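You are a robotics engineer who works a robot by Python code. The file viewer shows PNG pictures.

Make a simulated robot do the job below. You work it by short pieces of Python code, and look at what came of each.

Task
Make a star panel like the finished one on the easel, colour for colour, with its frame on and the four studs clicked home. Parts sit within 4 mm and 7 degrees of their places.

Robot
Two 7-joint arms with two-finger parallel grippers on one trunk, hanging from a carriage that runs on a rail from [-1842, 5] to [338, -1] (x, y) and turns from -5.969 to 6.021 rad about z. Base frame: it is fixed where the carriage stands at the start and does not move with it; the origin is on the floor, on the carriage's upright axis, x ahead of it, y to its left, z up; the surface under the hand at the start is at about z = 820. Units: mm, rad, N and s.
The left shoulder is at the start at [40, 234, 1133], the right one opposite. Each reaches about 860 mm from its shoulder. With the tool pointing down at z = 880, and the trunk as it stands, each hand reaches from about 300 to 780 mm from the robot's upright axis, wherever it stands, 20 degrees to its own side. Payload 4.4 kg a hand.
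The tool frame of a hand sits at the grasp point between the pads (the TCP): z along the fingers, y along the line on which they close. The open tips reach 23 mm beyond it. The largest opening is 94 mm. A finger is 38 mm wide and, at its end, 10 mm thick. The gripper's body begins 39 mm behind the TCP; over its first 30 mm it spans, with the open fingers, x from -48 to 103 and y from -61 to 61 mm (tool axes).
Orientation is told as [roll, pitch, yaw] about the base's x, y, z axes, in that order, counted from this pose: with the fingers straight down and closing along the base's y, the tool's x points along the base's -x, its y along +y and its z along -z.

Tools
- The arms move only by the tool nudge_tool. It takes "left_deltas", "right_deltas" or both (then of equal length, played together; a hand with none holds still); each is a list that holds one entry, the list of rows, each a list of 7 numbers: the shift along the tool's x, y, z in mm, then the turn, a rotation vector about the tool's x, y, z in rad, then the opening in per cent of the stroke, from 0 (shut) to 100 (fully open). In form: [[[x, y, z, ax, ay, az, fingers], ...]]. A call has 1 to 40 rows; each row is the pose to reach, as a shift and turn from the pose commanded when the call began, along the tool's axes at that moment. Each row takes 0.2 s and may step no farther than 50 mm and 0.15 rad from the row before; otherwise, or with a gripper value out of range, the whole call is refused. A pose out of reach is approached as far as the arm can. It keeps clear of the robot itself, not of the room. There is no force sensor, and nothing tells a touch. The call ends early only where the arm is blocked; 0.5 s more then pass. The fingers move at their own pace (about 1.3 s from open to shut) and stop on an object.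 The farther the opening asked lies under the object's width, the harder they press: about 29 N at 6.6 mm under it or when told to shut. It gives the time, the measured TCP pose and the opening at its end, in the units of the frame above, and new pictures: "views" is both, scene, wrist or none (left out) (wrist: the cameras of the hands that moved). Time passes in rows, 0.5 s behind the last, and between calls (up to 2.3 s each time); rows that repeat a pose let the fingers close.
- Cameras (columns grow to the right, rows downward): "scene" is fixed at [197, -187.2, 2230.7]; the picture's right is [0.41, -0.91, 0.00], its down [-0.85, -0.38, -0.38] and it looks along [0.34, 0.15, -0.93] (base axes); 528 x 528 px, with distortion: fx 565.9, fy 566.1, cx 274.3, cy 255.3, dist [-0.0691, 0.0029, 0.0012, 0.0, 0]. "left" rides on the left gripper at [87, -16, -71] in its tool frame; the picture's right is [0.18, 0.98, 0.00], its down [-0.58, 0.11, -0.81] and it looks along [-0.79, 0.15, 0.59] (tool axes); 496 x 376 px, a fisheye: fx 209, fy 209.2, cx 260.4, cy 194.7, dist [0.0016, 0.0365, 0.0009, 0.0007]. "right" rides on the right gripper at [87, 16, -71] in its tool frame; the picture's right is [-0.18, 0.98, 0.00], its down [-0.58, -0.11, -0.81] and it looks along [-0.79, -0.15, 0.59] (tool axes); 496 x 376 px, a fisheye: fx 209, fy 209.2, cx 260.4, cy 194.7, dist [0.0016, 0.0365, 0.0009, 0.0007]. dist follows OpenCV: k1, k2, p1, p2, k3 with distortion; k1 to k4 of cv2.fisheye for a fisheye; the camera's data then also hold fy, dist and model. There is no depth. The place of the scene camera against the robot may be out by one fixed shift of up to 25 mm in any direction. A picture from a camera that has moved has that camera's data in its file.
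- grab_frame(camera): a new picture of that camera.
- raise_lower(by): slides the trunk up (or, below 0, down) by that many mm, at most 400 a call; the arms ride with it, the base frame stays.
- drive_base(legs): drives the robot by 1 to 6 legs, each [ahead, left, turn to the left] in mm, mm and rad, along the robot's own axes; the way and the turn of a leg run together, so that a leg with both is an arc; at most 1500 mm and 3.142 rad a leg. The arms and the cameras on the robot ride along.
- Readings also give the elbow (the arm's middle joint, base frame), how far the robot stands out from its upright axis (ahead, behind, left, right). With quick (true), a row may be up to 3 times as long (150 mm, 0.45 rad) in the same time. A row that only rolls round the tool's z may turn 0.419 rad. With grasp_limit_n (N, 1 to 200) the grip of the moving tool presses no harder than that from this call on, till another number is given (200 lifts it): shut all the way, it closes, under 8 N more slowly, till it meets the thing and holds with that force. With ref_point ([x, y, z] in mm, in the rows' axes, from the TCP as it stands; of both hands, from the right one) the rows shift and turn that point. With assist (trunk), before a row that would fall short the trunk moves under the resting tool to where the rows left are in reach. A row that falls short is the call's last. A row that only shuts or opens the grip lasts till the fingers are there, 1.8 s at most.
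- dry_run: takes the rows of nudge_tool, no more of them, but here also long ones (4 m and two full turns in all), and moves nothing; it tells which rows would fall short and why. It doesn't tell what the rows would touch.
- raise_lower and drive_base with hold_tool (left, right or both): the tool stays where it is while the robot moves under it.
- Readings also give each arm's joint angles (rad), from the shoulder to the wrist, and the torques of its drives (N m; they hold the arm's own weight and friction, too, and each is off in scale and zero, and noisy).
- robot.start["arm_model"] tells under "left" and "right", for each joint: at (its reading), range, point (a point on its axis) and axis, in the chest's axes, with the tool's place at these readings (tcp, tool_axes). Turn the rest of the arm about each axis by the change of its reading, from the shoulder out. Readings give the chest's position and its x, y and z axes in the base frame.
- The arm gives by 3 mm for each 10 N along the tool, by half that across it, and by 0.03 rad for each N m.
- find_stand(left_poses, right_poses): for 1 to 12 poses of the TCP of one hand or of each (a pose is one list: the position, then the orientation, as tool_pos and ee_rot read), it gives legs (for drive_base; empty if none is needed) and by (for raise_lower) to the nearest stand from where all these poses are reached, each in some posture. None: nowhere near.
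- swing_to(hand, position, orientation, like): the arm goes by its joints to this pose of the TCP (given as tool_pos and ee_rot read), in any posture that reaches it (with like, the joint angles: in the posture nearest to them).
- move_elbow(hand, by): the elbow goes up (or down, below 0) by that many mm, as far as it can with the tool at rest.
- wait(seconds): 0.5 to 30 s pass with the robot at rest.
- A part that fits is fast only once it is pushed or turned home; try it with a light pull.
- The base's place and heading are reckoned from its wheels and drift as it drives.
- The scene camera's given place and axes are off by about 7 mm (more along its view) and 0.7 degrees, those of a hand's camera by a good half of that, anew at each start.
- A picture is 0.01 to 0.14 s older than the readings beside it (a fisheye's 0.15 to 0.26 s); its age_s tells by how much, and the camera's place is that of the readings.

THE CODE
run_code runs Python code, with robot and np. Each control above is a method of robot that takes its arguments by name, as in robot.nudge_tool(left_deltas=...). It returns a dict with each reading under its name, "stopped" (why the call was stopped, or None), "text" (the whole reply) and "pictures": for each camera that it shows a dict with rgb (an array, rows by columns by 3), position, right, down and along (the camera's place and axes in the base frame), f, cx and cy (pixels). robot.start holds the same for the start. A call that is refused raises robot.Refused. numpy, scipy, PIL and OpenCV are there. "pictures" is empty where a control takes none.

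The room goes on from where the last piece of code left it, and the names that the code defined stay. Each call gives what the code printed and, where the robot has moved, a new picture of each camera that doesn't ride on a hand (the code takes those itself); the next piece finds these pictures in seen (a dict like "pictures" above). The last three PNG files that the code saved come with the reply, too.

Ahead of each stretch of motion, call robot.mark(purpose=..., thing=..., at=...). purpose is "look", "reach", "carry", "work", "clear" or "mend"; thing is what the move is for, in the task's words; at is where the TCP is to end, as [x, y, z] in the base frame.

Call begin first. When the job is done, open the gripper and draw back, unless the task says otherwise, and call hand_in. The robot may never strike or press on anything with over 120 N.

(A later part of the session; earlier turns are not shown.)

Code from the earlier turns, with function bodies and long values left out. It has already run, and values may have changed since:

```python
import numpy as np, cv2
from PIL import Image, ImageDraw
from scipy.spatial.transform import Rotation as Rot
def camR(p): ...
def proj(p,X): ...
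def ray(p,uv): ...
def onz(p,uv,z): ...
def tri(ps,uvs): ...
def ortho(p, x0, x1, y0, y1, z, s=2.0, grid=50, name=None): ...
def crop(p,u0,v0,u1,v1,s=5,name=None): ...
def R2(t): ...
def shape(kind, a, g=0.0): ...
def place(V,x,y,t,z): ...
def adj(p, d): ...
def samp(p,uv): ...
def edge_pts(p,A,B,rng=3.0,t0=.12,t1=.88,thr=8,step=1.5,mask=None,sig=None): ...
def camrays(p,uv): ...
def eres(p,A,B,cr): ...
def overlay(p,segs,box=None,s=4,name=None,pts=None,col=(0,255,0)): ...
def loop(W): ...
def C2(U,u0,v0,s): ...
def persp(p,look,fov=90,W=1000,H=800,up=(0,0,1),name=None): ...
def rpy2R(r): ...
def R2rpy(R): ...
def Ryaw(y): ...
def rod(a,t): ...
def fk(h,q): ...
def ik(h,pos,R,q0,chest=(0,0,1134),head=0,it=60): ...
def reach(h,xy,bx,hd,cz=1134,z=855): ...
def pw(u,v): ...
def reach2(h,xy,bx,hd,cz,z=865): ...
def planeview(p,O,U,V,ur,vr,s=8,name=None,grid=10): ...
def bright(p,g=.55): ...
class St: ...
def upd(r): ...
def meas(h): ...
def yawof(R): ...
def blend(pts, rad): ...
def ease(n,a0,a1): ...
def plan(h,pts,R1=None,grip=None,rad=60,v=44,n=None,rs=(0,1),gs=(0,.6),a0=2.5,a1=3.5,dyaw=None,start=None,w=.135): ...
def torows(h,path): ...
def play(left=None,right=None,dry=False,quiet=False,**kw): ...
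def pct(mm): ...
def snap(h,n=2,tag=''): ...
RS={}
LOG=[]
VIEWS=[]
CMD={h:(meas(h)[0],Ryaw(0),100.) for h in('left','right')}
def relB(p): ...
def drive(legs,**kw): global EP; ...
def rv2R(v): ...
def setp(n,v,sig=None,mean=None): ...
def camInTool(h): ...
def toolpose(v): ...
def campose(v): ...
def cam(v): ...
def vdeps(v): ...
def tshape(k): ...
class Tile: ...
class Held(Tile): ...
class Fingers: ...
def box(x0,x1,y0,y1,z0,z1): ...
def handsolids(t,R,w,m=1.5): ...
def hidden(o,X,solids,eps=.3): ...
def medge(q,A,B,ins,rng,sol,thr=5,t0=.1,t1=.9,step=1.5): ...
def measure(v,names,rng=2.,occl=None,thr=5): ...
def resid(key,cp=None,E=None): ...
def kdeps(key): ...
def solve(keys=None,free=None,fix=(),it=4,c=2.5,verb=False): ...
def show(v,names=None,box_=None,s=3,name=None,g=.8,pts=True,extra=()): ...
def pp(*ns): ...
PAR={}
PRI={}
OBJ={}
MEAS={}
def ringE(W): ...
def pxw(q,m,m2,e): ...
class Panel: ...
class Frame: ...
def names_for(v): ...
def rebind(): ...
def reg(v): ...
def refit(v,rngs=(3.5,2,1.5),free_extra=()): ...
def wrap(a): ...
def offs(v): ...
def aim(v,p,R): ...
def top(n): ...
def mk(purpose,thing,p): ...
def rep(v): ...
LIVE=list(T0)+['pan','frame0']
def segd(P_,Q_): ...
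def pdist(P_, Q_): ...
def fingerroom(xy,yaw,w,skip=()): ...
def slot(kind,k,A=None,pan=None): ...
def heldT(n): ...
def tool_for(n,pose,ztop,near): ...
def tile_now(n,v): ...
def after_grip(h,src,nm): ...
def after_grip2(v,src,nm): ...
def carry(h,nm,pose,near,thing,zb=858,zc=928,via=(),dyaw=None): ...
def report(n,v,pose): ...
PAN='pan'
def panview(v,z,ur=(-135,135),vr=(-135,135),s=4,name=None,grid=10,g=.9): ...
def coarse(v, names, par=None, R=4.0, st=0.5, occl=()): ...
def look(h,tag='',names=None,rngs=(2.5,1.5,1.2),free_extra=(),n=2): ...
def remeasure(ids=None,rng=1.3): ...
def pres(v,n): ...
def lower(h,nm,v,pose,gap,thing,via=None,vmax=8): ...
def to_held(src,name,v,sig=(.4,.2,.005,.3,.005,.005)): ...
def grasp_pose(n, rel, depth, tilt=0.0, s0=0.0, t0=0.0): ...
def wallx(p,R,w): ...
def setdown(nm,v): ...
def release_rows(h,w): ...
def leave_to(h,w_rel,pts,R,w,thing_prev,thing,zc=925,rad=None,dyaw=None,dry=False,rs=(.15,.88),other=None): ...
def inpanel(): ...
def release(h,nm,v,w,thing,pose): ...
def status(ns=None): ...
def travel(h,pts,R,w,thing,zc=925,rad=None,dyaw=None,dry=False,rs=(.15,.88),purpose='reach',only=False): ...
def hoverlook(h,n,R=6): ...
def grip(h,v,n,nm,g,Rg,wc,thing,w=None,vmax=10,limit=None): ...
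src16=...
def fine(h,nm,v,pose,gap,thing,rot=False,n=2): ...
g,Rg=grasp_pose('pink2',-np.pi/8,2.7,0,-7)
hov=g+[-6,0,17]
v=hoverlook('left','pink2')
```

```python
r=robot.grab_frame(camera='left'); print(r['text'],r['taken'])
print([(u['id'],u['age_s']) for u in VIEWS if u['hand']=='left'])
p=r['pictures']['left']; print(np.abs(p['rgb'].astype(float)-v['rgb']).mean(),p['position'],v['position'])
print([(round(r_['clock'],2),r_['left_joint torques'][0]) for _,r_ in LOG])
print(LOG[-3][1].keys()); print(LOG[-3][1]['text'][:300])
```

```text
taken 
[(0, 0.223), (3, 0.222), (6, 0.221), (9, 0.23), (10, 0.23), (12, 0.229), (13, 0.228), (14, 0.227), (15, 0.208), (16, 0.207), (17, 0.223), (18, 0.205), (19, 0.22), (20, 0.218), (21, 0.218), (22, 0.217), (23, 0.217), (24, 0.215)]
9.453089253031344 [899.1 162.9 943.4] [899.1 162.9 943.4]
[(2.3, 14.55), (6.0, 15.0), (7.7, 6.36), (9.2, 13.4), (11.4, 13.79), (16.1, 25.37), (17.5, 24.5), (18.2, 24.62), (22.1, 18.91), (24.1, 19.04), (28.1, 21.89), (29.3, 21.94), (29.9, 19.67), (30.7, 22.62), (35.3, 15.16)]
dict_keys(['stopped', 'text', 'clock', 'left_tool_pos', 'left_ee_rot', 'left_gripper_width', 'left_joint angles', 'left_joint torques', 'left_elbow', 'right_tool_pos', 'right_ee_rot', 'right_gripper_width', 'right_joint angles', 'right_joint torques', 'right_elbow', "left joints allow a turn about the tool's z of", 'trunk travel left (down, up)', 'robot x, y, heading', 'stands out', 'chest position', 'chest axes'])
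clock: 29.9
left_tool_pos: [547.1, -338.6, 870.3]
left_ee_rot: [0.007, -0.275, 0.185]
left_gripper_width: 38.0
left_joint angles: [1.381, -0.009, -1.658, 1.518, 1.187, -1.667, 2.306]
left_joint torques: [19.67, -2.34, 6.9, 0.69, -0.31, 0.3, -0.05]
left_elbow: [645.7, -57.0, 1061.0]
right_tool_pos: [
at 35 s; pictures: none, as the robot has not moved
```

```python
v2=look('left','hover pink2 again'); rep(v2); rep(v); print(v2['age_s'], v2['rgb'].mean(), v['rgb'].mean())
d=np.abs(v2['rgb'].astype(float)-v['rgb']).mean(2)
Image.fromarray(np.hstack([v['rgb'],v2['rgb'],np.repeat(np.clip(d*6,0,255).astype(np.uint8)[...,None],3,2)])).save('a.png')
```

```text
view 25 hover pink2 again tool [926.51 246.34 872.02] rpy [0.0032 0.0019 1.0563] vs reading [-2.69 -0.46  1.32] vs cmd [-0.72  1.11  0.43] [-0.1  3.7 -2.1] n 42 med 0.62 out 1
view 24 hover pink2 tool [926.5  246.34 872.03] rpy [0.003  0.0018 1.0563] vs reading [-2.7  -0.46  1.33] vs cmd [-0.73  1.11  0.44] [-0.1  3.5 -2.1] n 42 med 0.62 out 1
0.215 102.676227193434 95.82117042724776
at 35 s; pictures: a.png
```

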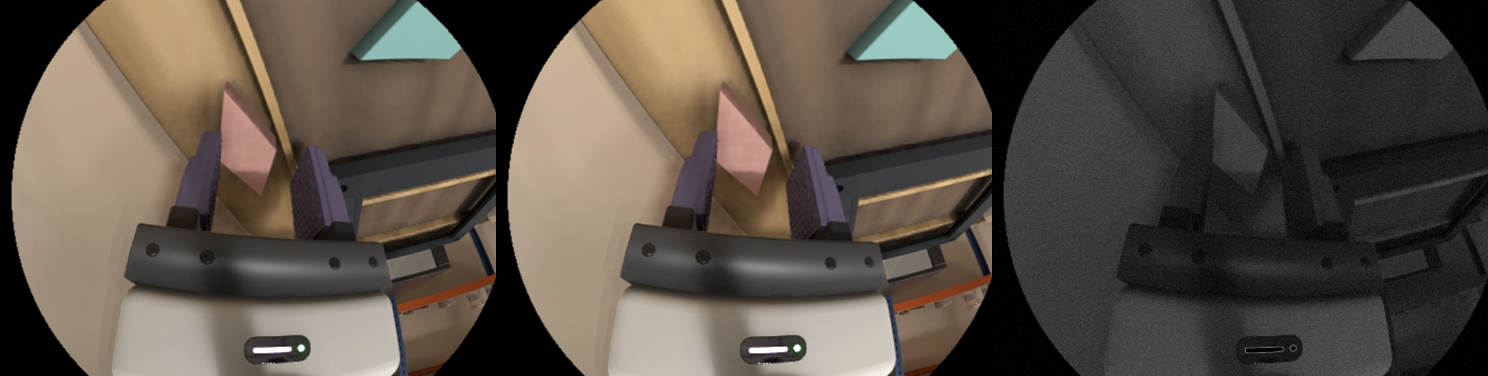

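```python
for u in VIEWS:
    if u['hand']!='scene' and u['id'] in(3,4,6,7,9,10,13,15,16,18,20,21,22,24,25): PRI['v%d'%u['id']][1][:]=[1.6,1.6,1.6,.002,.002,.002]
for k in list(MEAS):
    if k[0]==25: MEAS.pop(k)
VIEWS[25].pop('names')
solve(it=2,verb=True); pp('m_left','fing','zs','pink2')
def hold(pl,n=1): return pl+[pl[-1]]*n
g,Rg=grasp_pose('pink2',-np.pi/8,2.7,0,-7)
dp=np.array([1.2,1.0,-1.2]); Rc=aim(v,g,Rg)[1]
pre=g+[0,0,5.5]-dp
pl=hold(plan('left',[pre],Rc,v=6,a0=1,a1=2),2)
mk('reach','pink diamond',g); play(pl)
v=hoverlook('left','pink2',R=2); pres(v,'tray'); pres(v,'Fleft')
t,R=toolpose(v); print('tips over tile top',t[2]-23-top('pink2'),'over rim',t[2]-23-PAR['zs'][1]-PAR['tray'][6],wallx(t,R,48))
show(v,v['names'],(100,40,400,260),5,'a.png',pts=False)
```

```text
n 1644 median|r| 0.45 >3: 0.019
m_left [ 0.1535 -1.201   2.7846  0.0013  0.0034 -0.0019] +- [0.3026 0.0982 0.2761 0.0005 0.0006 0.0004]
fing [19.1724 23.1802  0.5103] +- [0.3231 0.2413 0.0671]
zs [819.7076 827.6562 837.684 ] +- [0.3652 0.3675 0.3642]
pink2 [936.9736 250.6479   1.4498] +- [0.526  0.5649 0.0019]
left 5 rows t 36.4 pos [932.7 244.5 861.4] rpy [0.005, 0.0, 1.056] w 47.6 err [ 0.4  0.9 -0.5] [ 2.7  7.4 -3. ] q [1.213, 1.297, -1.431, 1.332, 1.527, -1.354, 1.667]
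coarse (array([0., 0.]), np.float64(1.0780542737718606))
view 26 hover pink2 tool [931.18 243.2  861.38] rpy [0.003  0.0003 1.0558] vs reading [-1.52 -1.3  -0.02] vs cmd [-1.15 -0.35 -0.5 ] [ 1.5  5.8 -3.2] n 42 med 0.66 out 3
(26, 'pink2') [0 1 5 2 3] [-0.09 -0.12 -0.17 -0.31 -0.15]
pink2 moved [0.004 0.038 0.   ]
(26, 'tray') [3 7] [ 0.19 -0.31]
(26, 'Fleft') [0 1 3 4] [ 0.63 -0.15  0.28 -0.22]
tips over tile top 3.5025002494576256 over rim 6.765297288446002 [984.6, 972.5, 970.1, 974.7, 927.4, 983.5]
at 36 s; pictures: scene, a.png
```

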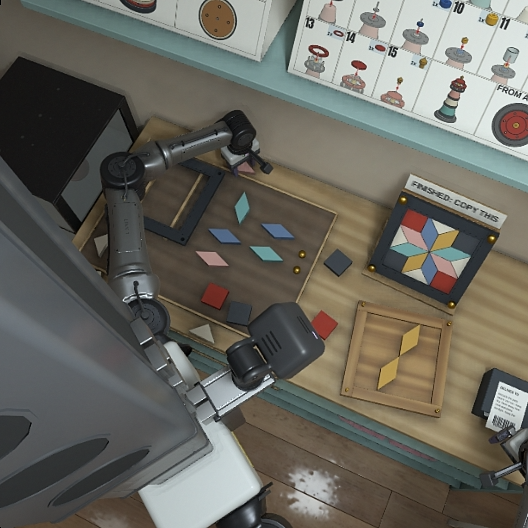

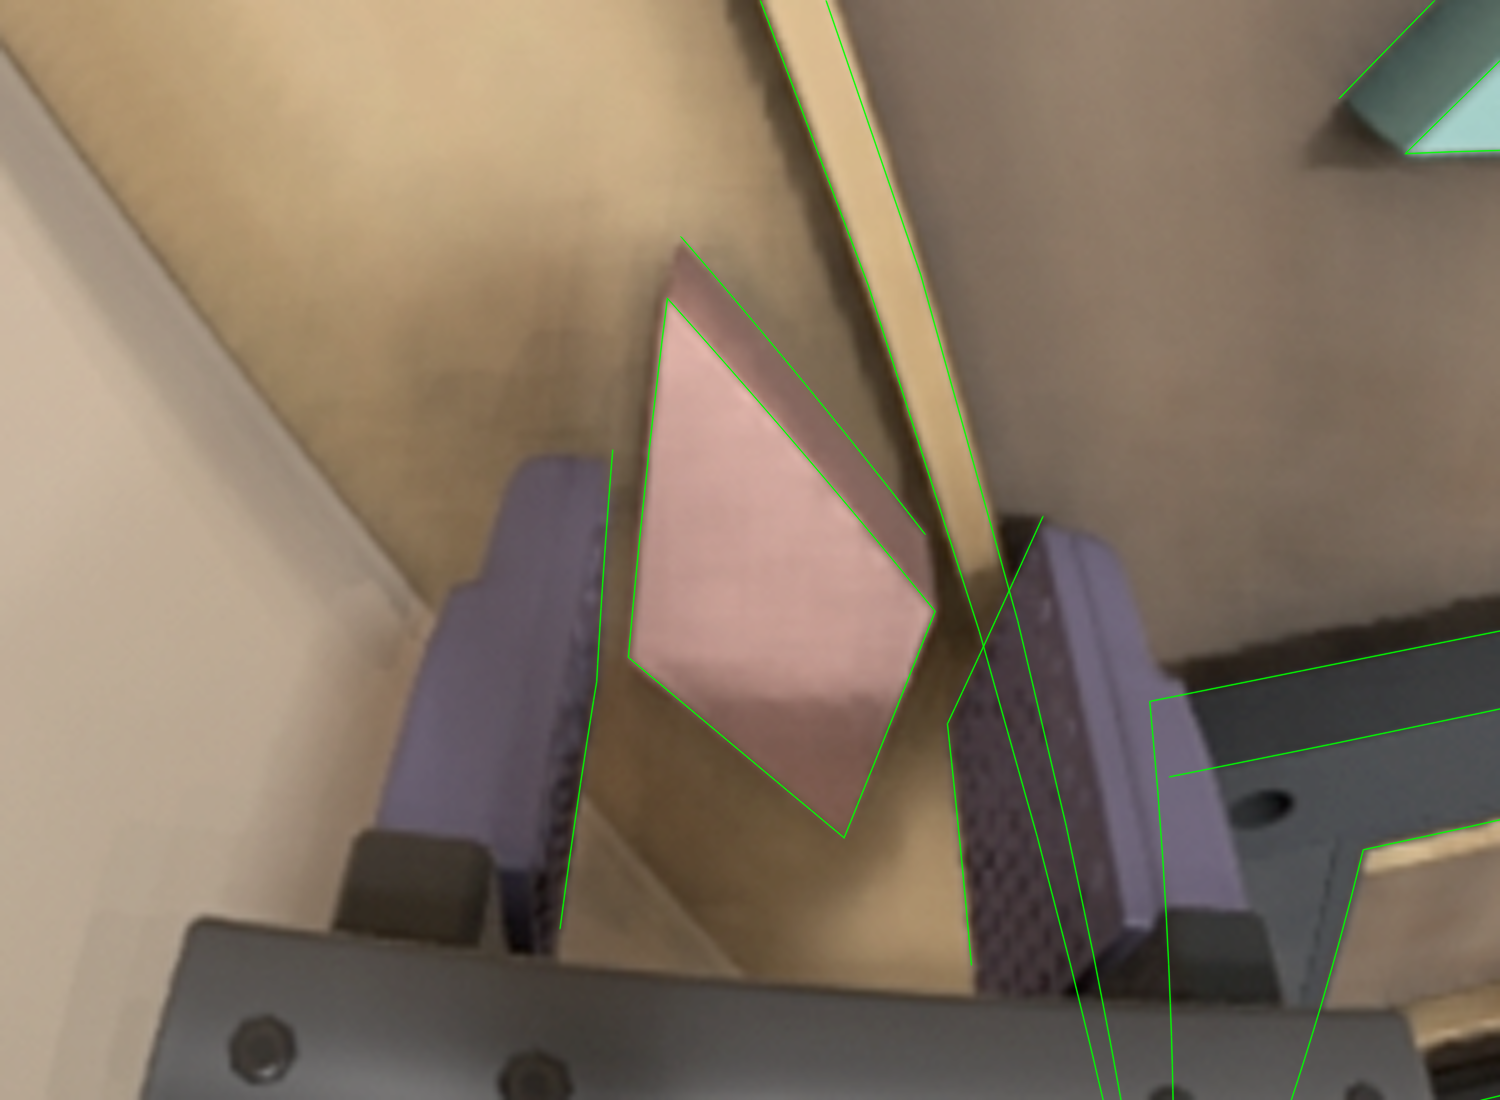

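```python
g,Rg=grasp_pose('pink2',-np.pi/8,3.05,0,-7); g,Rg=aim(v,g,Rg)
pl=plan('left',[g],Rg,v=4,a0=1,a1=1.5); pl+=[pl[-1],(g,Rg,pct(34.5))]
play(pl); v=after_grip('left','pink2','pink2')
show(v,v['names'],(100,40,400,260),5,'a.png')
p,R=tool_for('pink2h',slot('di',1),875,np.radians(56)); p0=CMD['left'][0]
play(plan('left',[np.r_[p0[:2]+[-4,0],935],np.r_[p[:2],935],p],R,rs=(.12,.88)),dry=True)
```

```text
left 5 rows t 38.0 pos [934.9 246.6 855.7] rpy [0.004, -0.005, 1.064] w 37.6 err [0.2 1.7 0.4] [7.8 6.9 3.7] q [1.293, 1.295, -1.539, 1.321, 1.552, -1.328, 1.67]
view 27 grip pink2 tool [933.24 245.3  856.03] rpy [ 0.     -0.0048  1.0634] vs reading [-1.66 -1.3   0.33] vs cmd [-1.45  0.36  0.7 ] [5.7 3.5 3. ] n 40 med 0.66 out 1
held [ 6.373 -0.064  0.391 21.178 -0.     0.005] moved [-0.539  0.246  0.005] res [-0.8 -0.5 -0.7 -0.2  0.5 -1.3 -0.2 -0.6 -1.9 -0.7]
20 rows: every row is in reach
at 38 s; pictures: scene, a.png
```

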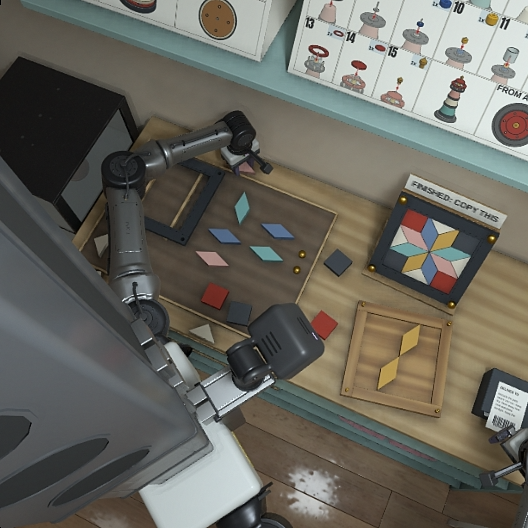

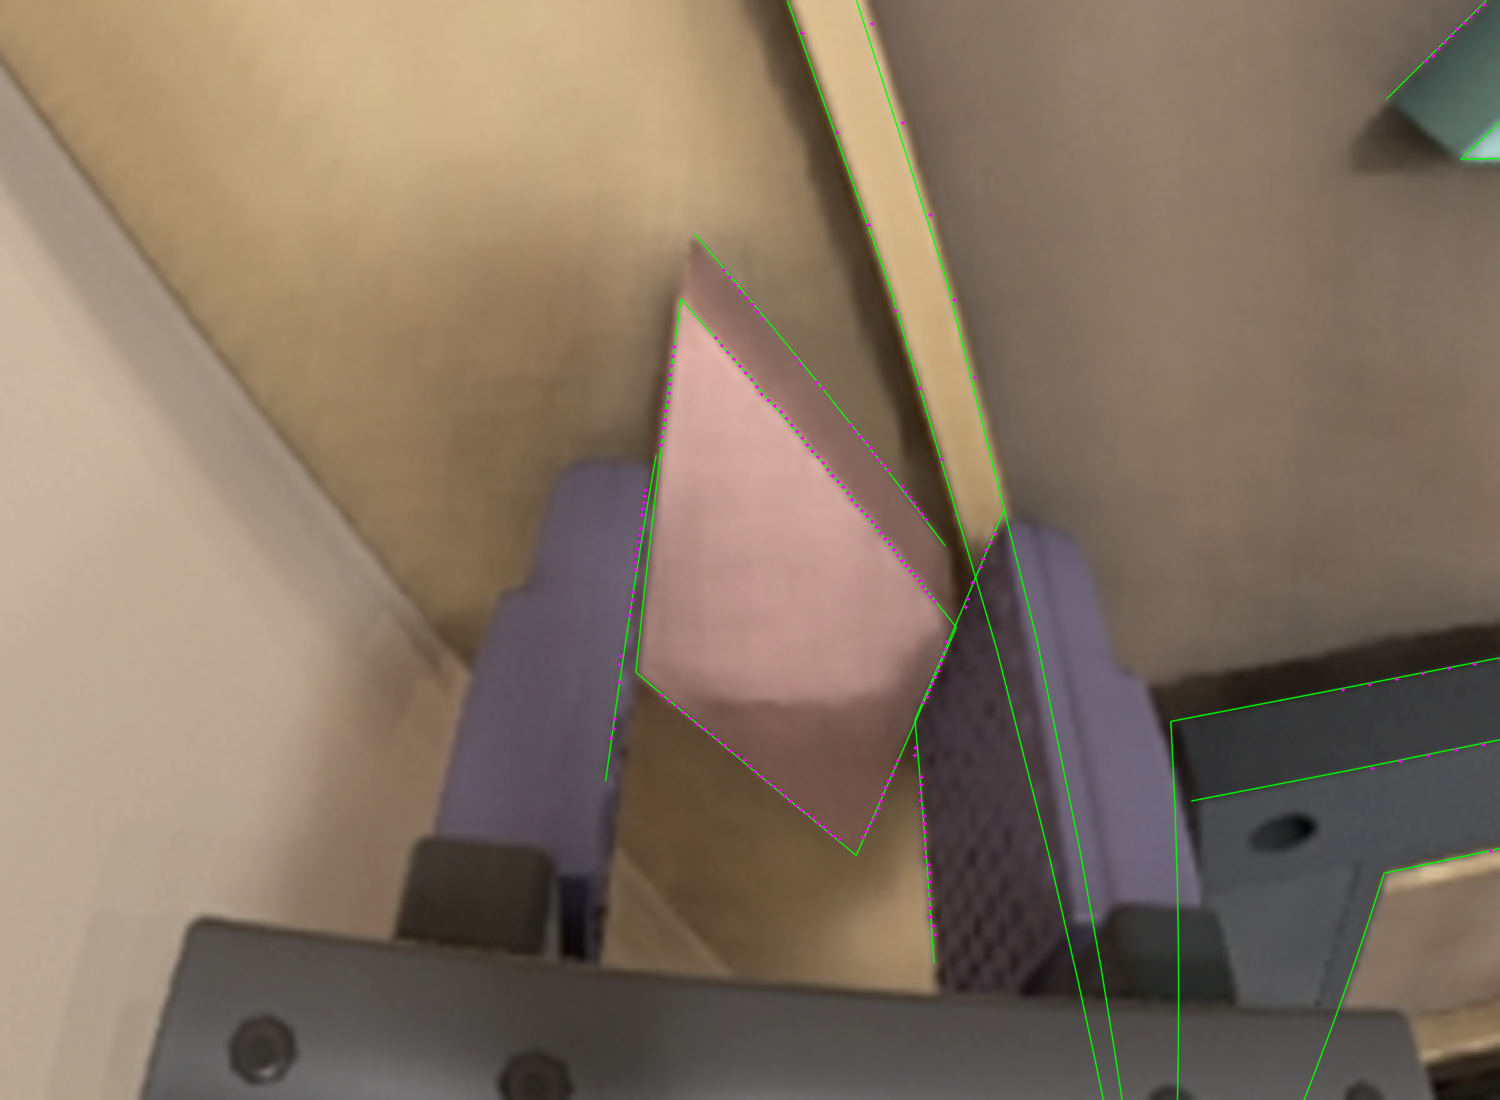

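```python
for p_,r in LOG[-3:]: print(r['clock'],r['left_joint torques'])
p0,R0,g0=CMD['left']; p,R=tool_for('pink2h',slot('di',1),875,np.radians(56))
pl=hold(plan('left',[p0+[0,0,14],p0+[-3,0,22]],v=9,rad=5,a0=2,a1=1.5),1)
mk('carry','pink diamond',p); play(pl)
PRI['pink2h'][1][:]=[1.5,.2,.005,1.,.02,.05]
v=look('left','lift pink2',LIVE+['pink2h'],free_extra=['pink2h']); rep(v); report('pink2h',v,slot('di',1))
show(v,['pink2h','Fleft'],(100,40,400,260),5,'a.png')
```

```text
35.3 [15.16, 6.08, 7.37, 0.14, -0.06, -0.04, 0.03]
36.4 [14.94, 6.8, 7.95, 0.47, 0.09, 0.09, 0.01]
38.0 [15.26, 3.72, 7.16, -0.18, 0.19, 0.16, -0.05]
left 5 rows t 39.4 pos [931.8 245.2 876.1] rpy [0.004, -0.005, 1.064] w 37.8 err [ 0.1  0.3 -1.2] [7.8 6.9 3.7] q [1.319, 1.314, -1.518, 1.354, 1.545, -1.374, 1.682]
view 28 lift pink2 tool [930.89 245.38 875.51] rpy [ 0.0019 -0.0036  1.0619] vs reading [-0.91  0.18 -0.59] vs cmd [-0.8   0.44 -1.81] [5.6 5.8 1.6] n 42 med 0.38 out 1
held [ 6.454 -0.041  0.392 21.474 -0.011  0.002] res [ 0.2 -0.1 -0.5  0.7  0.4 -0.9 -0.3  0.3 -0.4  0.2]
tile off [323.7  547.78] deg 4.89 bottom over floor 1.21 tilt [-0.0089  0.0035]
at 39 s; pictures: scene, a.png
```

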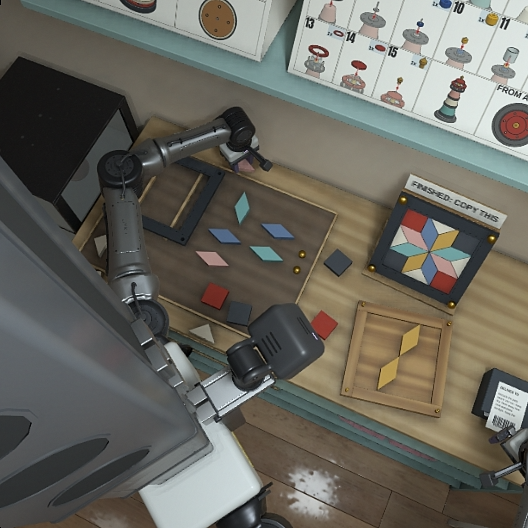

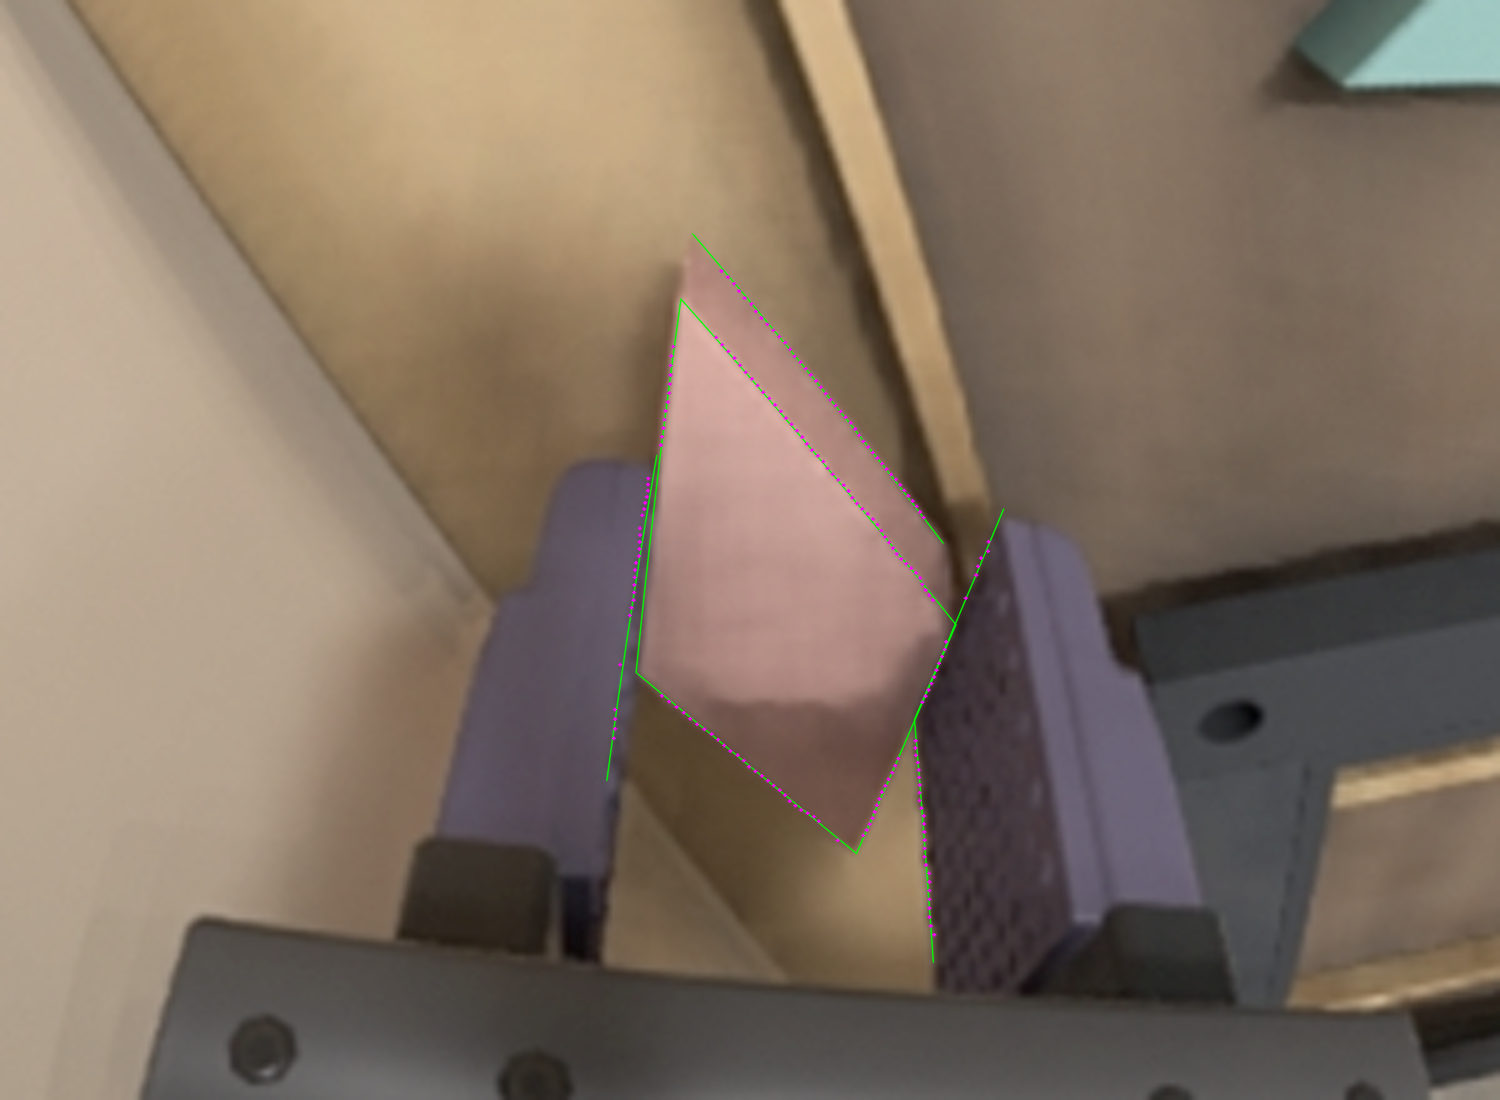

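```python
src17=r'''
def hold(pl,n=1): return pl+[pl[-1]]*n
def carry(h,nm,pose,near,thing,zb=858,zc=928,via=(),dyaw=None,v_=44,lift=True):
    n=nm+'h'; p,R=tool_for(n,pose,zb+PAR['size'][3],near); p0=CMD[h][0]
    PRI[n][1][:]=[1.,.2,.005,.6,.012,.02] if OBJ[n].kind!='tr' else [1.,.4,.01,.6,.012,.02]
    pl=hold(plan(h,[np.r_[p0[:2],zc]]+list(via)+[np.r_[p[:2],zc],p],R,rad=[45]+[100]*len(via)+[45],rs=(.12,.85),dyaw=dyaw,v=v_,a1=4.5))
    mk('carry',thing,p); play(**{h:pl})
    v=look(h,'hover place '+nm,LIVE+[n],free_extra=[n]+inpanel()); rep(v); report(n,v,pose); return v
def lower(h,nm,v,pose,gap,thing,via=None,vmax=7):
    n=nm+'h'; p,R=tool_for(n,pose,PAR['zs'][2]+gap+PAR['size'][3],yawof(CMD[h][1])); p,R=aim(v,p,R); p0=CMD[h][0]
    pts=[np.r_[p[:2],p0[2]-1],p] if via is None else via(p,p0)
    pl=hold(plan(h,pts,R,rad=3,v=vmax,rs=(0,.35),a0=1.5,a1=2.5))
    mk('carry',thing,p); play(**{h:pl})
    v=look(h,'low '+nm,LIVE+[n],free_extra=[n]+inpanel()); rep(v); report(n,v,pose); return v
def fine(h,nm,v,pose,gap,thing,rot=False,n=1):
    hn=nm+'h'; c,th,_=tile_now(hn,v); p0,R0,g=CMD[h]; m={'di':np.pi,'sq':np.pi/2,'tr':2*np.pi}[OBJ[hn].kind]
    d=np.r_[pose[:2],PAR['zs'][2]+gap+PAR['size'][3]]-c; R=rod([0,0,1],-((th-pose[2]+m/2)%m-m/2))@R0 if rot else R0
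    pl=hold([(p0+d*[1,1,(i+1)/n],R,g) for i in range(n)],2)
    mk('carry',thing,p0+d); play(**{h:pl})
    v=look(h,'fine '+nm,LIVE+[hn],free_extra=[hn]+inpanel()); rep(v); report(hn,v,pose); return v
'''
open('lib17.py','w').write(src17); exec(src17)
LIVE.remove('tray')
v=carry('left','pink2',slot('di',1),np.radians(56),'pink diamond',v_=38); status()
show(v,None,(0,0,496,260),3,'a.png'); pres(v,'pan'); pres(v,'yel1p'); pres(v,'yel2p')
```

```text
left 23 rows t 44.2 pos [ 609.7 -302.1  893.1] rpy [0.013, 0.0, 0.977] w 37.8 err [ 2.8  0.1 -1.5] [-1.   2.6  0.5] q [1.381, 0.209, -1.539, 1.552, 1.398, -1.562, 2.894]
view 29 hover place pink2 tool [ 608.92 -302.69  895.  ] rpy [ 0.0151 -0.0005  0.9745] vs reading [-0.78 -0.59  1.9 ] vs cmd [ 2.03 -0.48  0.36] [ 0.6  4.1 -1.9] n 52 med 0.48 out 0
held [ 6.484 -0.057  0.393 21.557 -0.01  -0.   ] res [ 0.  -0.1  1.7 -0.3 -0.1 -0.4  0.4  0.3  0.9 -0.7]
tile off [ 1.98 -0.46] deg -0.08 bottom over floor 20.59 tilt [ 0.0038 -0.0035]
  yel1p ('di', 7) off uv [-0.6  -0.49] deg -0.27
  yel2p ('di', 3) off uv [ 0.86 -0.6 ] deg -0.34
(29, 'pan') [ 0  4  8  1  5  3  7 11] [ 0.12 -0.1   0.06 -0.04 -0.    0.07  0.07  0.08]
(29, 'yel1p') [0 4 1 2 3] [-0.14  0.   -0.15 -0.05 -0.06]
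(29, 'yel2p') [0 1 5 2 3] [ 0.06 -0.03 -0.14 -0.2  -0.02]
at 44 s; pictures: scene, a.png
```

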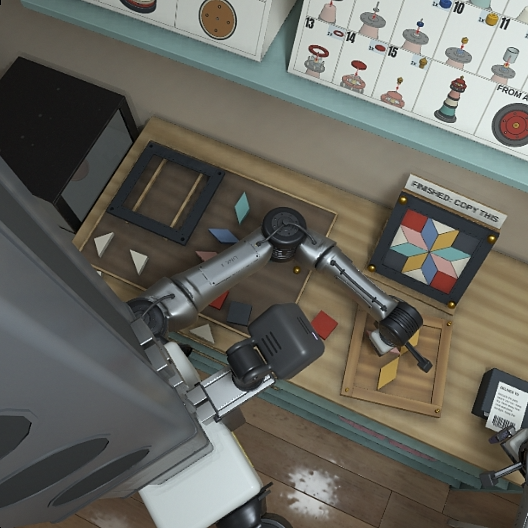

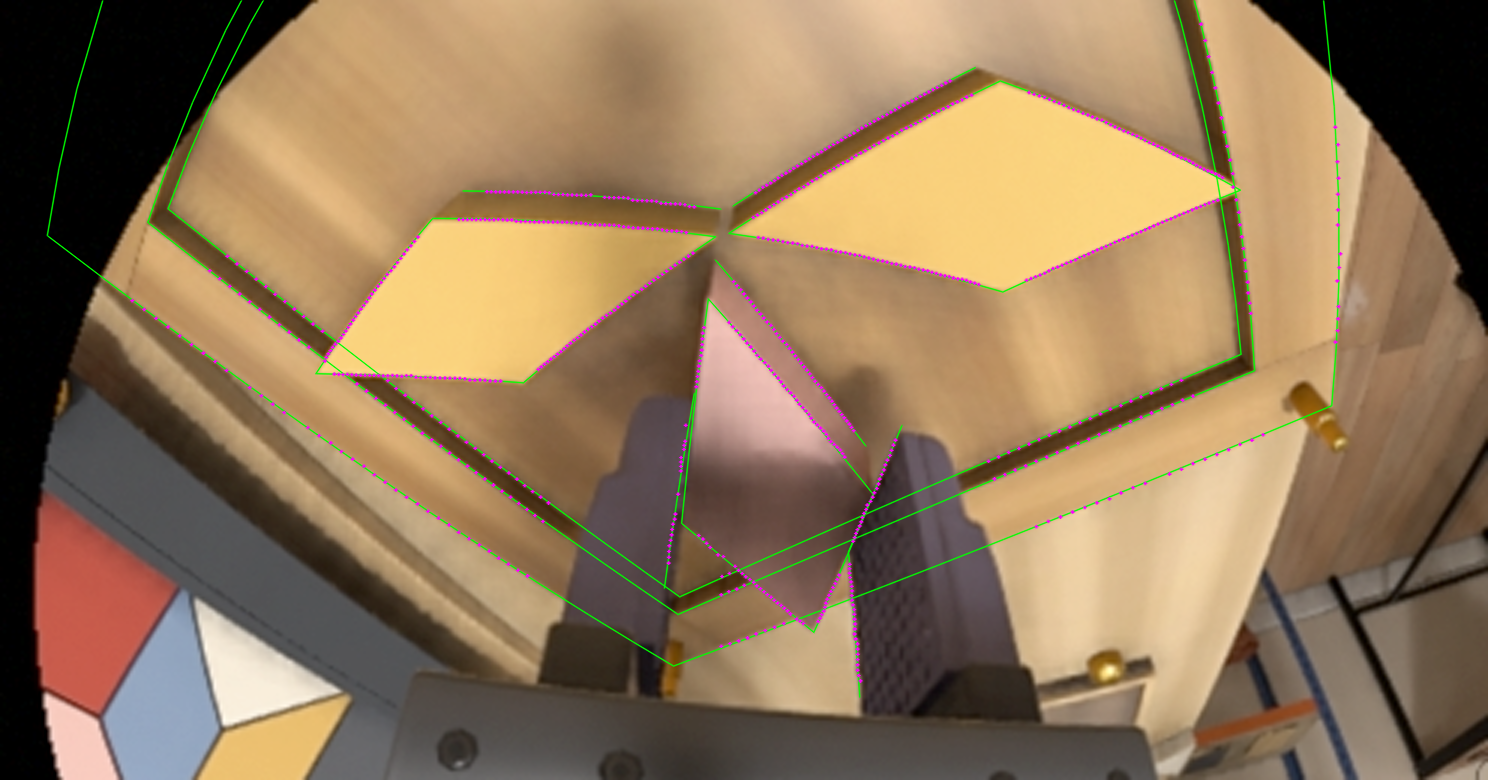

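```python
src18=r'''
def hold(pl,n=1):
    # soft ending: the last step is spread over three rows
    if len(pl)<2: return pl+[pl[-1]]*2
    (a,Ra,_),(b,Rb,g)=pl[-2:]; rv=Rot.from_matrix(Ra.T@Rb).as_rotvec()
    return pl[:-1]+[(a+(b-a)*f,Ra@rv2R(rv*f),g) for f in(.8,.98,1.)]+[pl[-1]]*(n-1)
'''
open('lib18.py','w').write(src18); exec(src18)
v=lower('left','pink2',v,slot('di',1),2.0,'pink diamond'); status()
```

```text
left 7 rows t 45.7 pos [ 606.9 -302.4  874.7] rpy [0.013, -0.001, 0.977] w 37.8 err [ 2.1 -0.7 -1.4] [ 3.3  5.9 -0.9] q [1.353, 0.208, -1.555, 1.543, 1.37, -1.541, 2.892]
view 30 low pink2 tool [ 607.02 -301.98  875.24] rpy [ 0.0139 -0.0014  0.9742] vs reading [0.12 0.42 0.54] vs cmd [ 2.18 -0.3  -0.81] [ 4.2  6.4 -3.7] n 52 med 0.51 out 0
held [ 6.49  -0.051  0.393 21.545 -0.008  0.   ] res [ 1.2  0.1  0.7 -1.4  0.4  0.2 -0.  -0.   2.3 -1.8]
tile off [0.11 0.26] deg -0.09 bottom over floor 0.85 tilt [ 0.0046 -0.0045]
  yel1p ('di', 7) off uv [-0.59 -0.47] deg -0.22
  yel2p ('di', 3) off uv [ 0.76 -0.59] deg -0.32
at 46 s; pictures: scene
```

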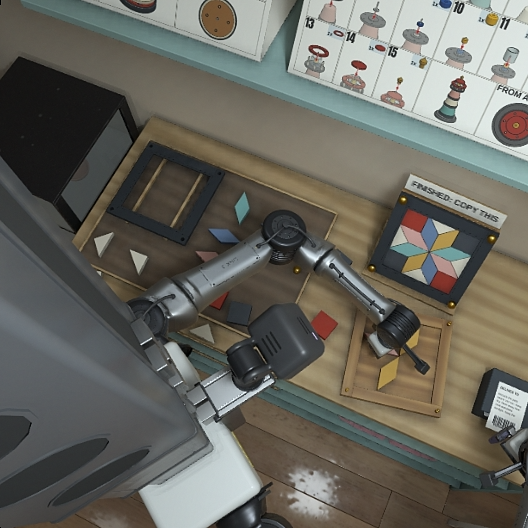

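```python
src19=r'''
def travel(h,pts,R,w,thing,zc=920,rad=None,dyaw=None,dry=False,rs=(.15,.85),purpose='reach',only=False):
    p0=CMD[h][0]; pts=[np.r_[p0[:2],zc]]+[np.array(p,float) for p in pts]
    pl=hold(plan(h,pts,R,grip=pct(w),rad=rad or [35]+[100]*(len(pts)-3)+[35],rs=rs,gs=(.25,1),dyaw=dyaw,a1=4))
    if only: return pl
    if dry: return play(**{h:pl},dry=True)
    mk(purpose,thing,pts[-1]); play(**{h:pl})
def reach_for(h,n,rel,w,thing,dry=False,via=(),s0=0.,zc=920,dyaw=None):
    g,Rg=grasp_pose(n,rel,-14,0,s0); print('finger room',fingerroom(g,yawof(Rg),w,[n]))
    travel(h,list(via)+[np.r_[g[:2],zc],g],Rg,w,thing,dry=dry,zc=zc,dyaw=dyaw)
    if not dry: return hoverlook(h,n)
def grip(h,v,n,nm,g,Rg,wc,thing,w=None,vmax=8):
    g,Rg=aim(v,g,Rg); p0=CMD[h][0]
    pl=plan(h,[np.r_[g[:2],max(g[2]+8,p0[2]-6)],g],Rg,grip=None if w is None else pct(w),rad=4,v=vmax,rs=(0,.5),a0=1.3,a1=2.5)
    pl+=[(g,Rg,pct(wc))]
    mk('reach',thing,g); play(**{h:pl})
    return after_grip(h,n,nm)
'''
open('lib19.py','w').write(src19); exec(src19)
v=release('left','pink2',v,47,'pink diamond',('di',1))
r=reach_for('left','pink1',-np.pi/8,52,'second pink diamond',dry=True)
if 'every row' in r['text']:
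    v=reach_for('left','pink1',-np.pi/8,52,'second pink diamond'); show(v,v['names'],(0,0,496,260),3,'a.png')
```

```text
view 31 released pink2 tool [ 607.05 -301.98  874.93] rpy [ 0.0139 -0.0017  0.9743] vs reading [0.15 0.42 0.33] vs cmd [ 2.21 -0.3  -1.12] [ 4.4  6.2 -3.7] n 46 med 0.58 out 1
(31, 'pink2p') [0 1 5 2 3] [-0.27  0.02 -0.01 -0.1  -0.02]
  pink2p ('di', 1) off uv [0.19 0.12] deg -0.16
finger room {'blue2': 12.3}
18 rows: every row is in reach
Traceback (most recent call last):
  File "code51", line 23, in <module>
    if 'every row' in r['text']:
                      ~^^^^^^^^
TypeError: 'NoneType' object is not subscriptable
at 47 s; pictures: scene
```

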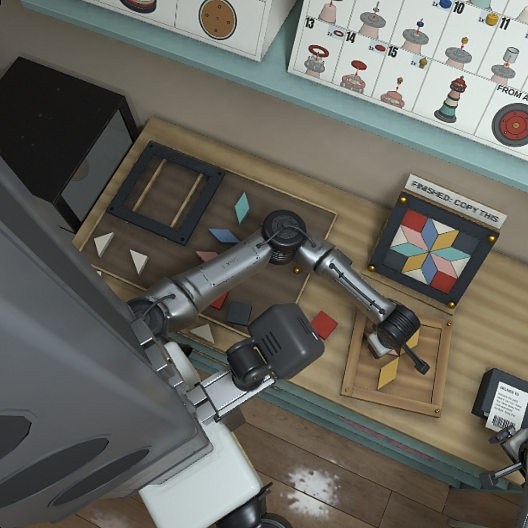

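```python
_play=play
def play(left=None,right=None,dry=False,quiet=False,check=True,**kw):
    if check and not dry:
        ps={h:list(p) for h,p in(('left',left),('right',right)) if p}; n=max(len(p) for p in ps.values())
        if n>1:
            r=robot.dry_run(**{h+'_deltas':[torows(h,(p+[p[-1]]*(n-len(p)))[:40])] for h,p in ps.items()})
            if 'every row is in reach' not in r['text'] or 'short' in r['text']: raise RuntimeError('dry run: '+r['text'])
    r=_play(left,right,dry,quiet,**kw)
    if not dry and r['stopped']: raise RuntimeError('stopped')
    return r
v=reach_for('left','pink1',-np.pi/8,52,'second pink diamond'); show(v,v['names'],(0,0,496,260),3,'a.png')
```

```text
finger room {'blue2': 12.3}
left 18 rows t 50.5 pos [644.8 192.8 880. ] rpy [0.012, -0.001, 1.178] w 52.0 err [0.9 0.  0.2] [ 5.5 10.7 -0.9] q [0.85, 1.679, -1.258, 2.442, 1.309, -1.265, 2.571]
coarse (array([0., 0.]), np.float64(1.3449531330723568))
view 32 hover pink1 tool [643.62 191.37 879.77] rpy [0.0115 0.0009 1.1773] vs reading [-1.18 -1.43 -0.23] vs cmd [-0.29 -1.39 -0.06] [ 3.6 10.9 -1.6] n 58 med 0.78 out 1
(32, 'pink1') [0 1 5 2 3] [-0.01  0.08 -0.26  0.03  0.07]
pink1 moved [ 0.091 -0.069 -0.002]
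at 50 s; pictures: scene, a.png
```

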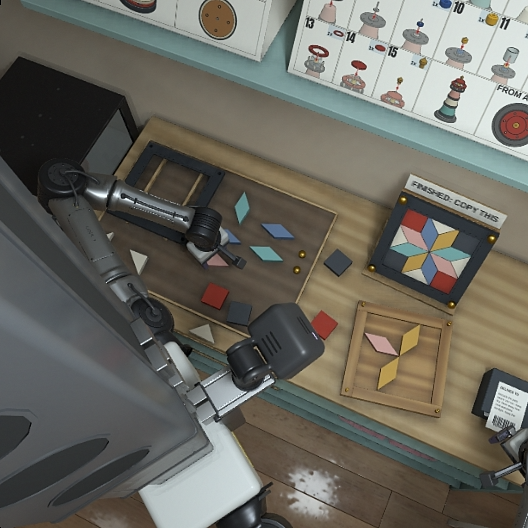

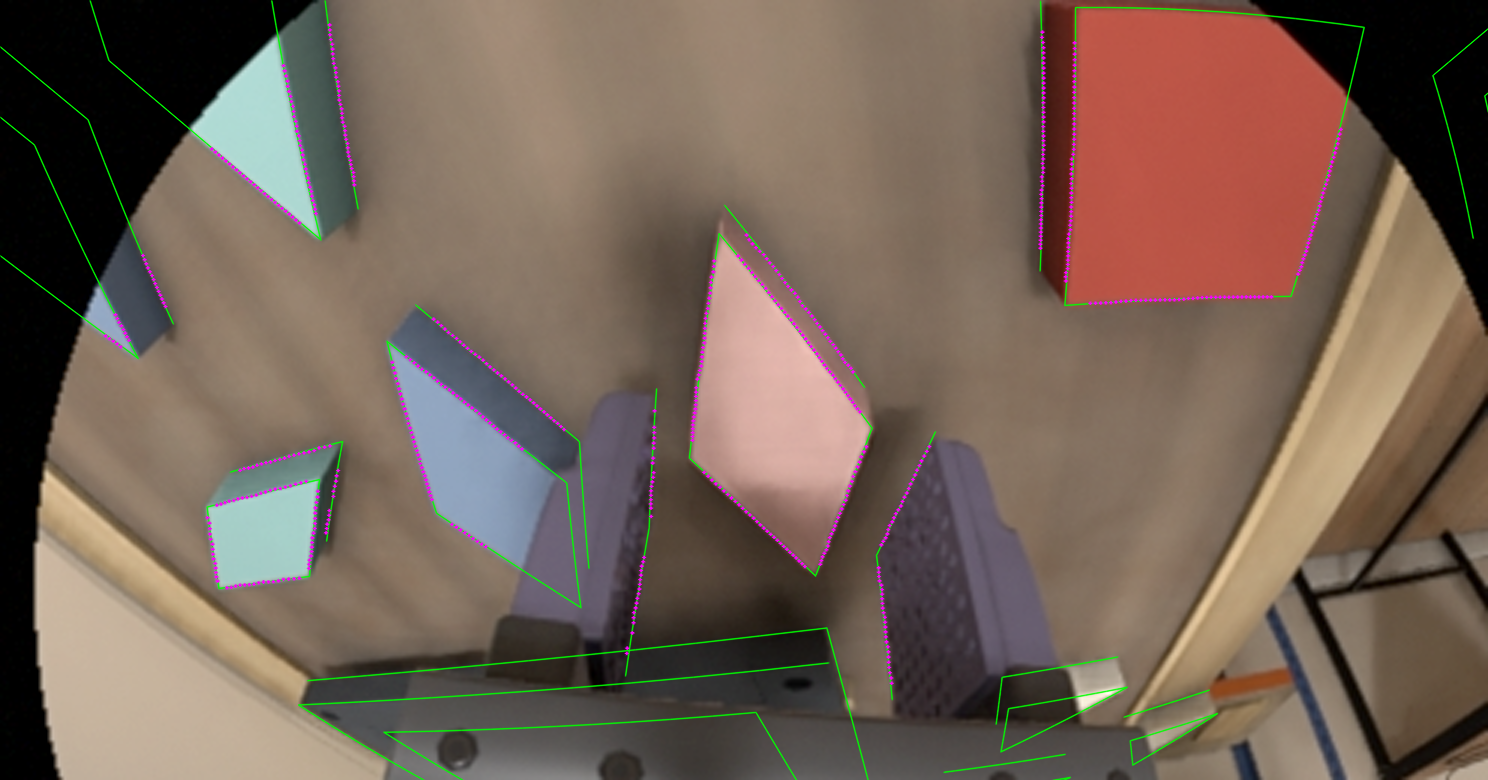

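```python
print(RS['left_elbow'])
v=grip('left',v,'pink1','pink1',*grasp_pose('pink1',-np.pi/8,4.5),34.5,'second pink diamond')
assert 37<RS['left_gripper_width']<39 and PAR['pink1h'][3]<21
v=carry('left','pink1',slot('di',5),np.radians(56),'second pink diamond'); status()
show(v,None,(0,0,496,260),3,'a.png')
```

```text
[561.0, 489.3, 1151.4]
left 5 rows t 52.1 pos [646.5 194.9 861.9] rpy [0.001, -0.003, 1.177] w 38.1 err [2.2 0.8 0.5] [ 6.8 10.7 -1.4] q [0.819, 1.665, -1.288, 2.424, 1.246, -1.22, 2.585]
view 33 grip pink1 tool [644.79 192.7  861.82] rpy [-0.0013 -0.      1.1781] vs reading [-1.71 -2.2  -0.08] vs cmd [ 0.5  -1.38  0.43] [ 3.1  9.7 -0.3] n 46 med 0.64 out 1
held [-0.388  0.659  0.389 18.988  0.001  0.   ] moved [ 0.051 -0.104 -0.002] res [-0.2 -0.2  0.4  0.3 -1.  -0.6 -1.   0.6 -0.5  0.5]
left 21 rows t 56.5 pos [ 591.5 -399.   891. ] rpy [-0.001, 0.0, 0.984] w 37.6 err [ 1.2 -0.9 -1.2] [0.1 0.3 4.5] q [1.244, -0.094, -1.302, 1.14, 1.148, -1.691, 2.724]
view 34 hover place pink1 tool [ 591.58 -399.56  891.01] rpy [0.001  0.0001 0.9819] vs reading [ 0.08 -0.56  0.01] vs cmd [ 1.25 -1.45 -1.15] [1.2 2.  2.3] n 48 med 0.6 out 0
held [-0.383 -0.049  0.392 19.023 -0.015  0.001] res [-1.1 -0.1  0.2  0.1  0.3 -0.1 -0.2  1.3 -0.2  2.4]
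tile off [ 1.8  -1.82] deg 0.28 bottom over floor 19.13 tilt [-0.0112  0.0087]
  yel1p ('di', 7) off uv [-0.58 -0.46] deg -0.21
  yel2p ('di', 3) off uv [ 0.73 -0.59] deg -0.3
  pink2p ('di', 1) off uv [0.19 0.11] deg -0.17
at 57 s; pictures: scene, a.png
```

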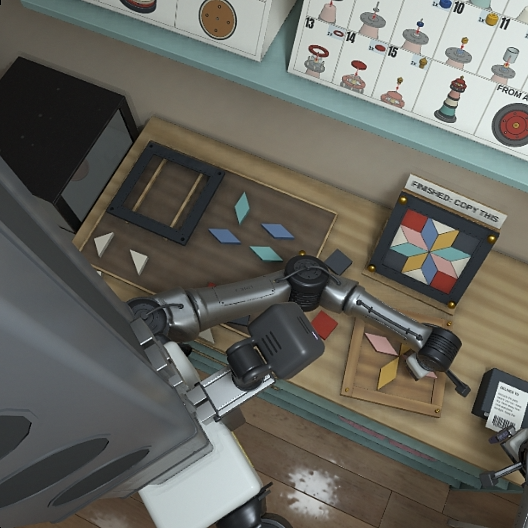

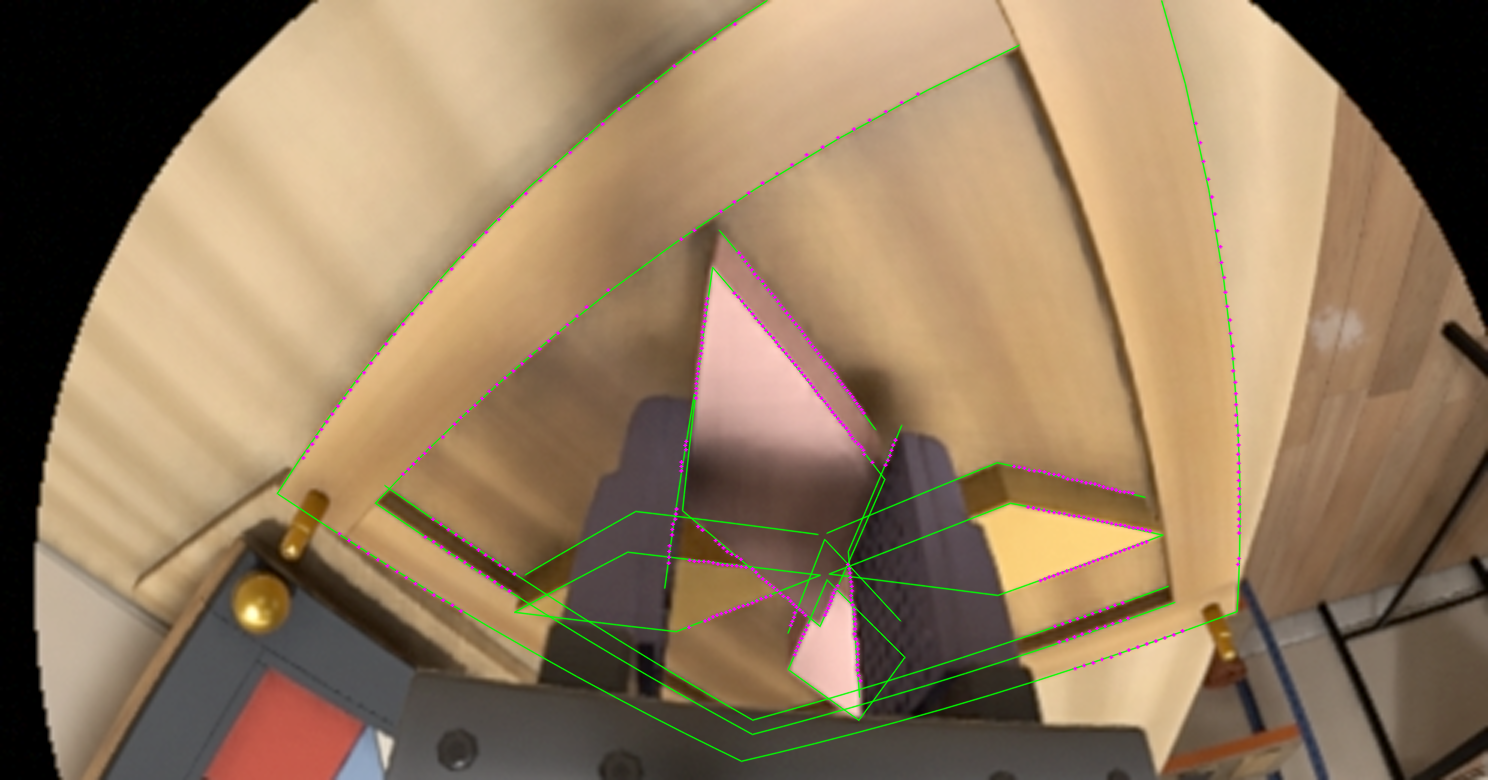

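```python
_to_held=to_held
def to_held(src,name,v,sig=(.4,.2,.005,.3,.005,.005)):
    _to_held(src,name,v,sig); k=OBJ[src].kind; P_=PAR[name]; P_[1]=0; P_[4]=0
    st,o={'di':(np.pi/4,np.pi/8),'sq':(np.pi/2,0),'tr':(np.pi,np.pi/2)}[k]; P_[2]=np.round((P_[2]-o)/st)*st+o; PRI[name][0][:]=P_
PRI['pink1h'][0][[1,2,4]]=[0,np.pi/8,0]; PRI['pink1h'][1][4]=.006
refit(v,(1.3,),['pink1h']); report('pink1h',v,slot('di',5))
pose=slot('di',5); pose[:2]+=R2(PAR[PAN][2])@[0,-.3]
v=lower('left','pink1',v,pose,1.2,'second pink diamond')
def offby(n,v,pose):
    c,th,_=tile_now(n+'h',v); return np.linalg.norm(c[:2]-pose[:2]),c[2]-PAR['size'][3]-PAR['zs'][2]
if offby('pink1',v,pose)[0]>.6: v=fine('left','pink1',v,pose,.6,'second pink diamond')
```

```text
held [-0.315 -0.098  0.392 19.192 -0.007 -0.   ] res [-0.9  0.   0.7 -0.1  0.1 -0.6 -0.8  0.5 -0.5  3.1]
tile off [ 1.88 -1.79] deg 0.3 bottom over floor 18.96 tilt [-0.0051  0.0029]
left 7 rows t 58.2 pos [ 589.1 -396.4  873.8] rpy [0.009, 0.002, 0.973] w 37.6 err [ 0.5  0.3 -0.6] [ 1.1  4.6 -1.3] q [1.234, -0.087, -1.333, 1.136, 1.164, -1.662, 2.717]
view 35 low pink1 tool [ 590.07 -397.83  873.54] rpy [0.0111 0.0016 0.9727] vs reading [ 0.97 -1.43 -0.26] vs cmd [ 1.46 -1.17 -0.86] [ 2.6  6.1 -1.6] n 50 med 0.74 out 2
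held [-0.378 -0.077  0.392 18.949 -0.01  -0.003] res [ 0.1  1.6 -0.4  0.3 -0.8 -0.3 -0.8  0.3 -0.4  1.7]
tile off [0.08 0.27] deg -0.22 bottom over floor 1.74 tilt [ 0.0007 -0.0016]
at 58 s; pictures: scene
```

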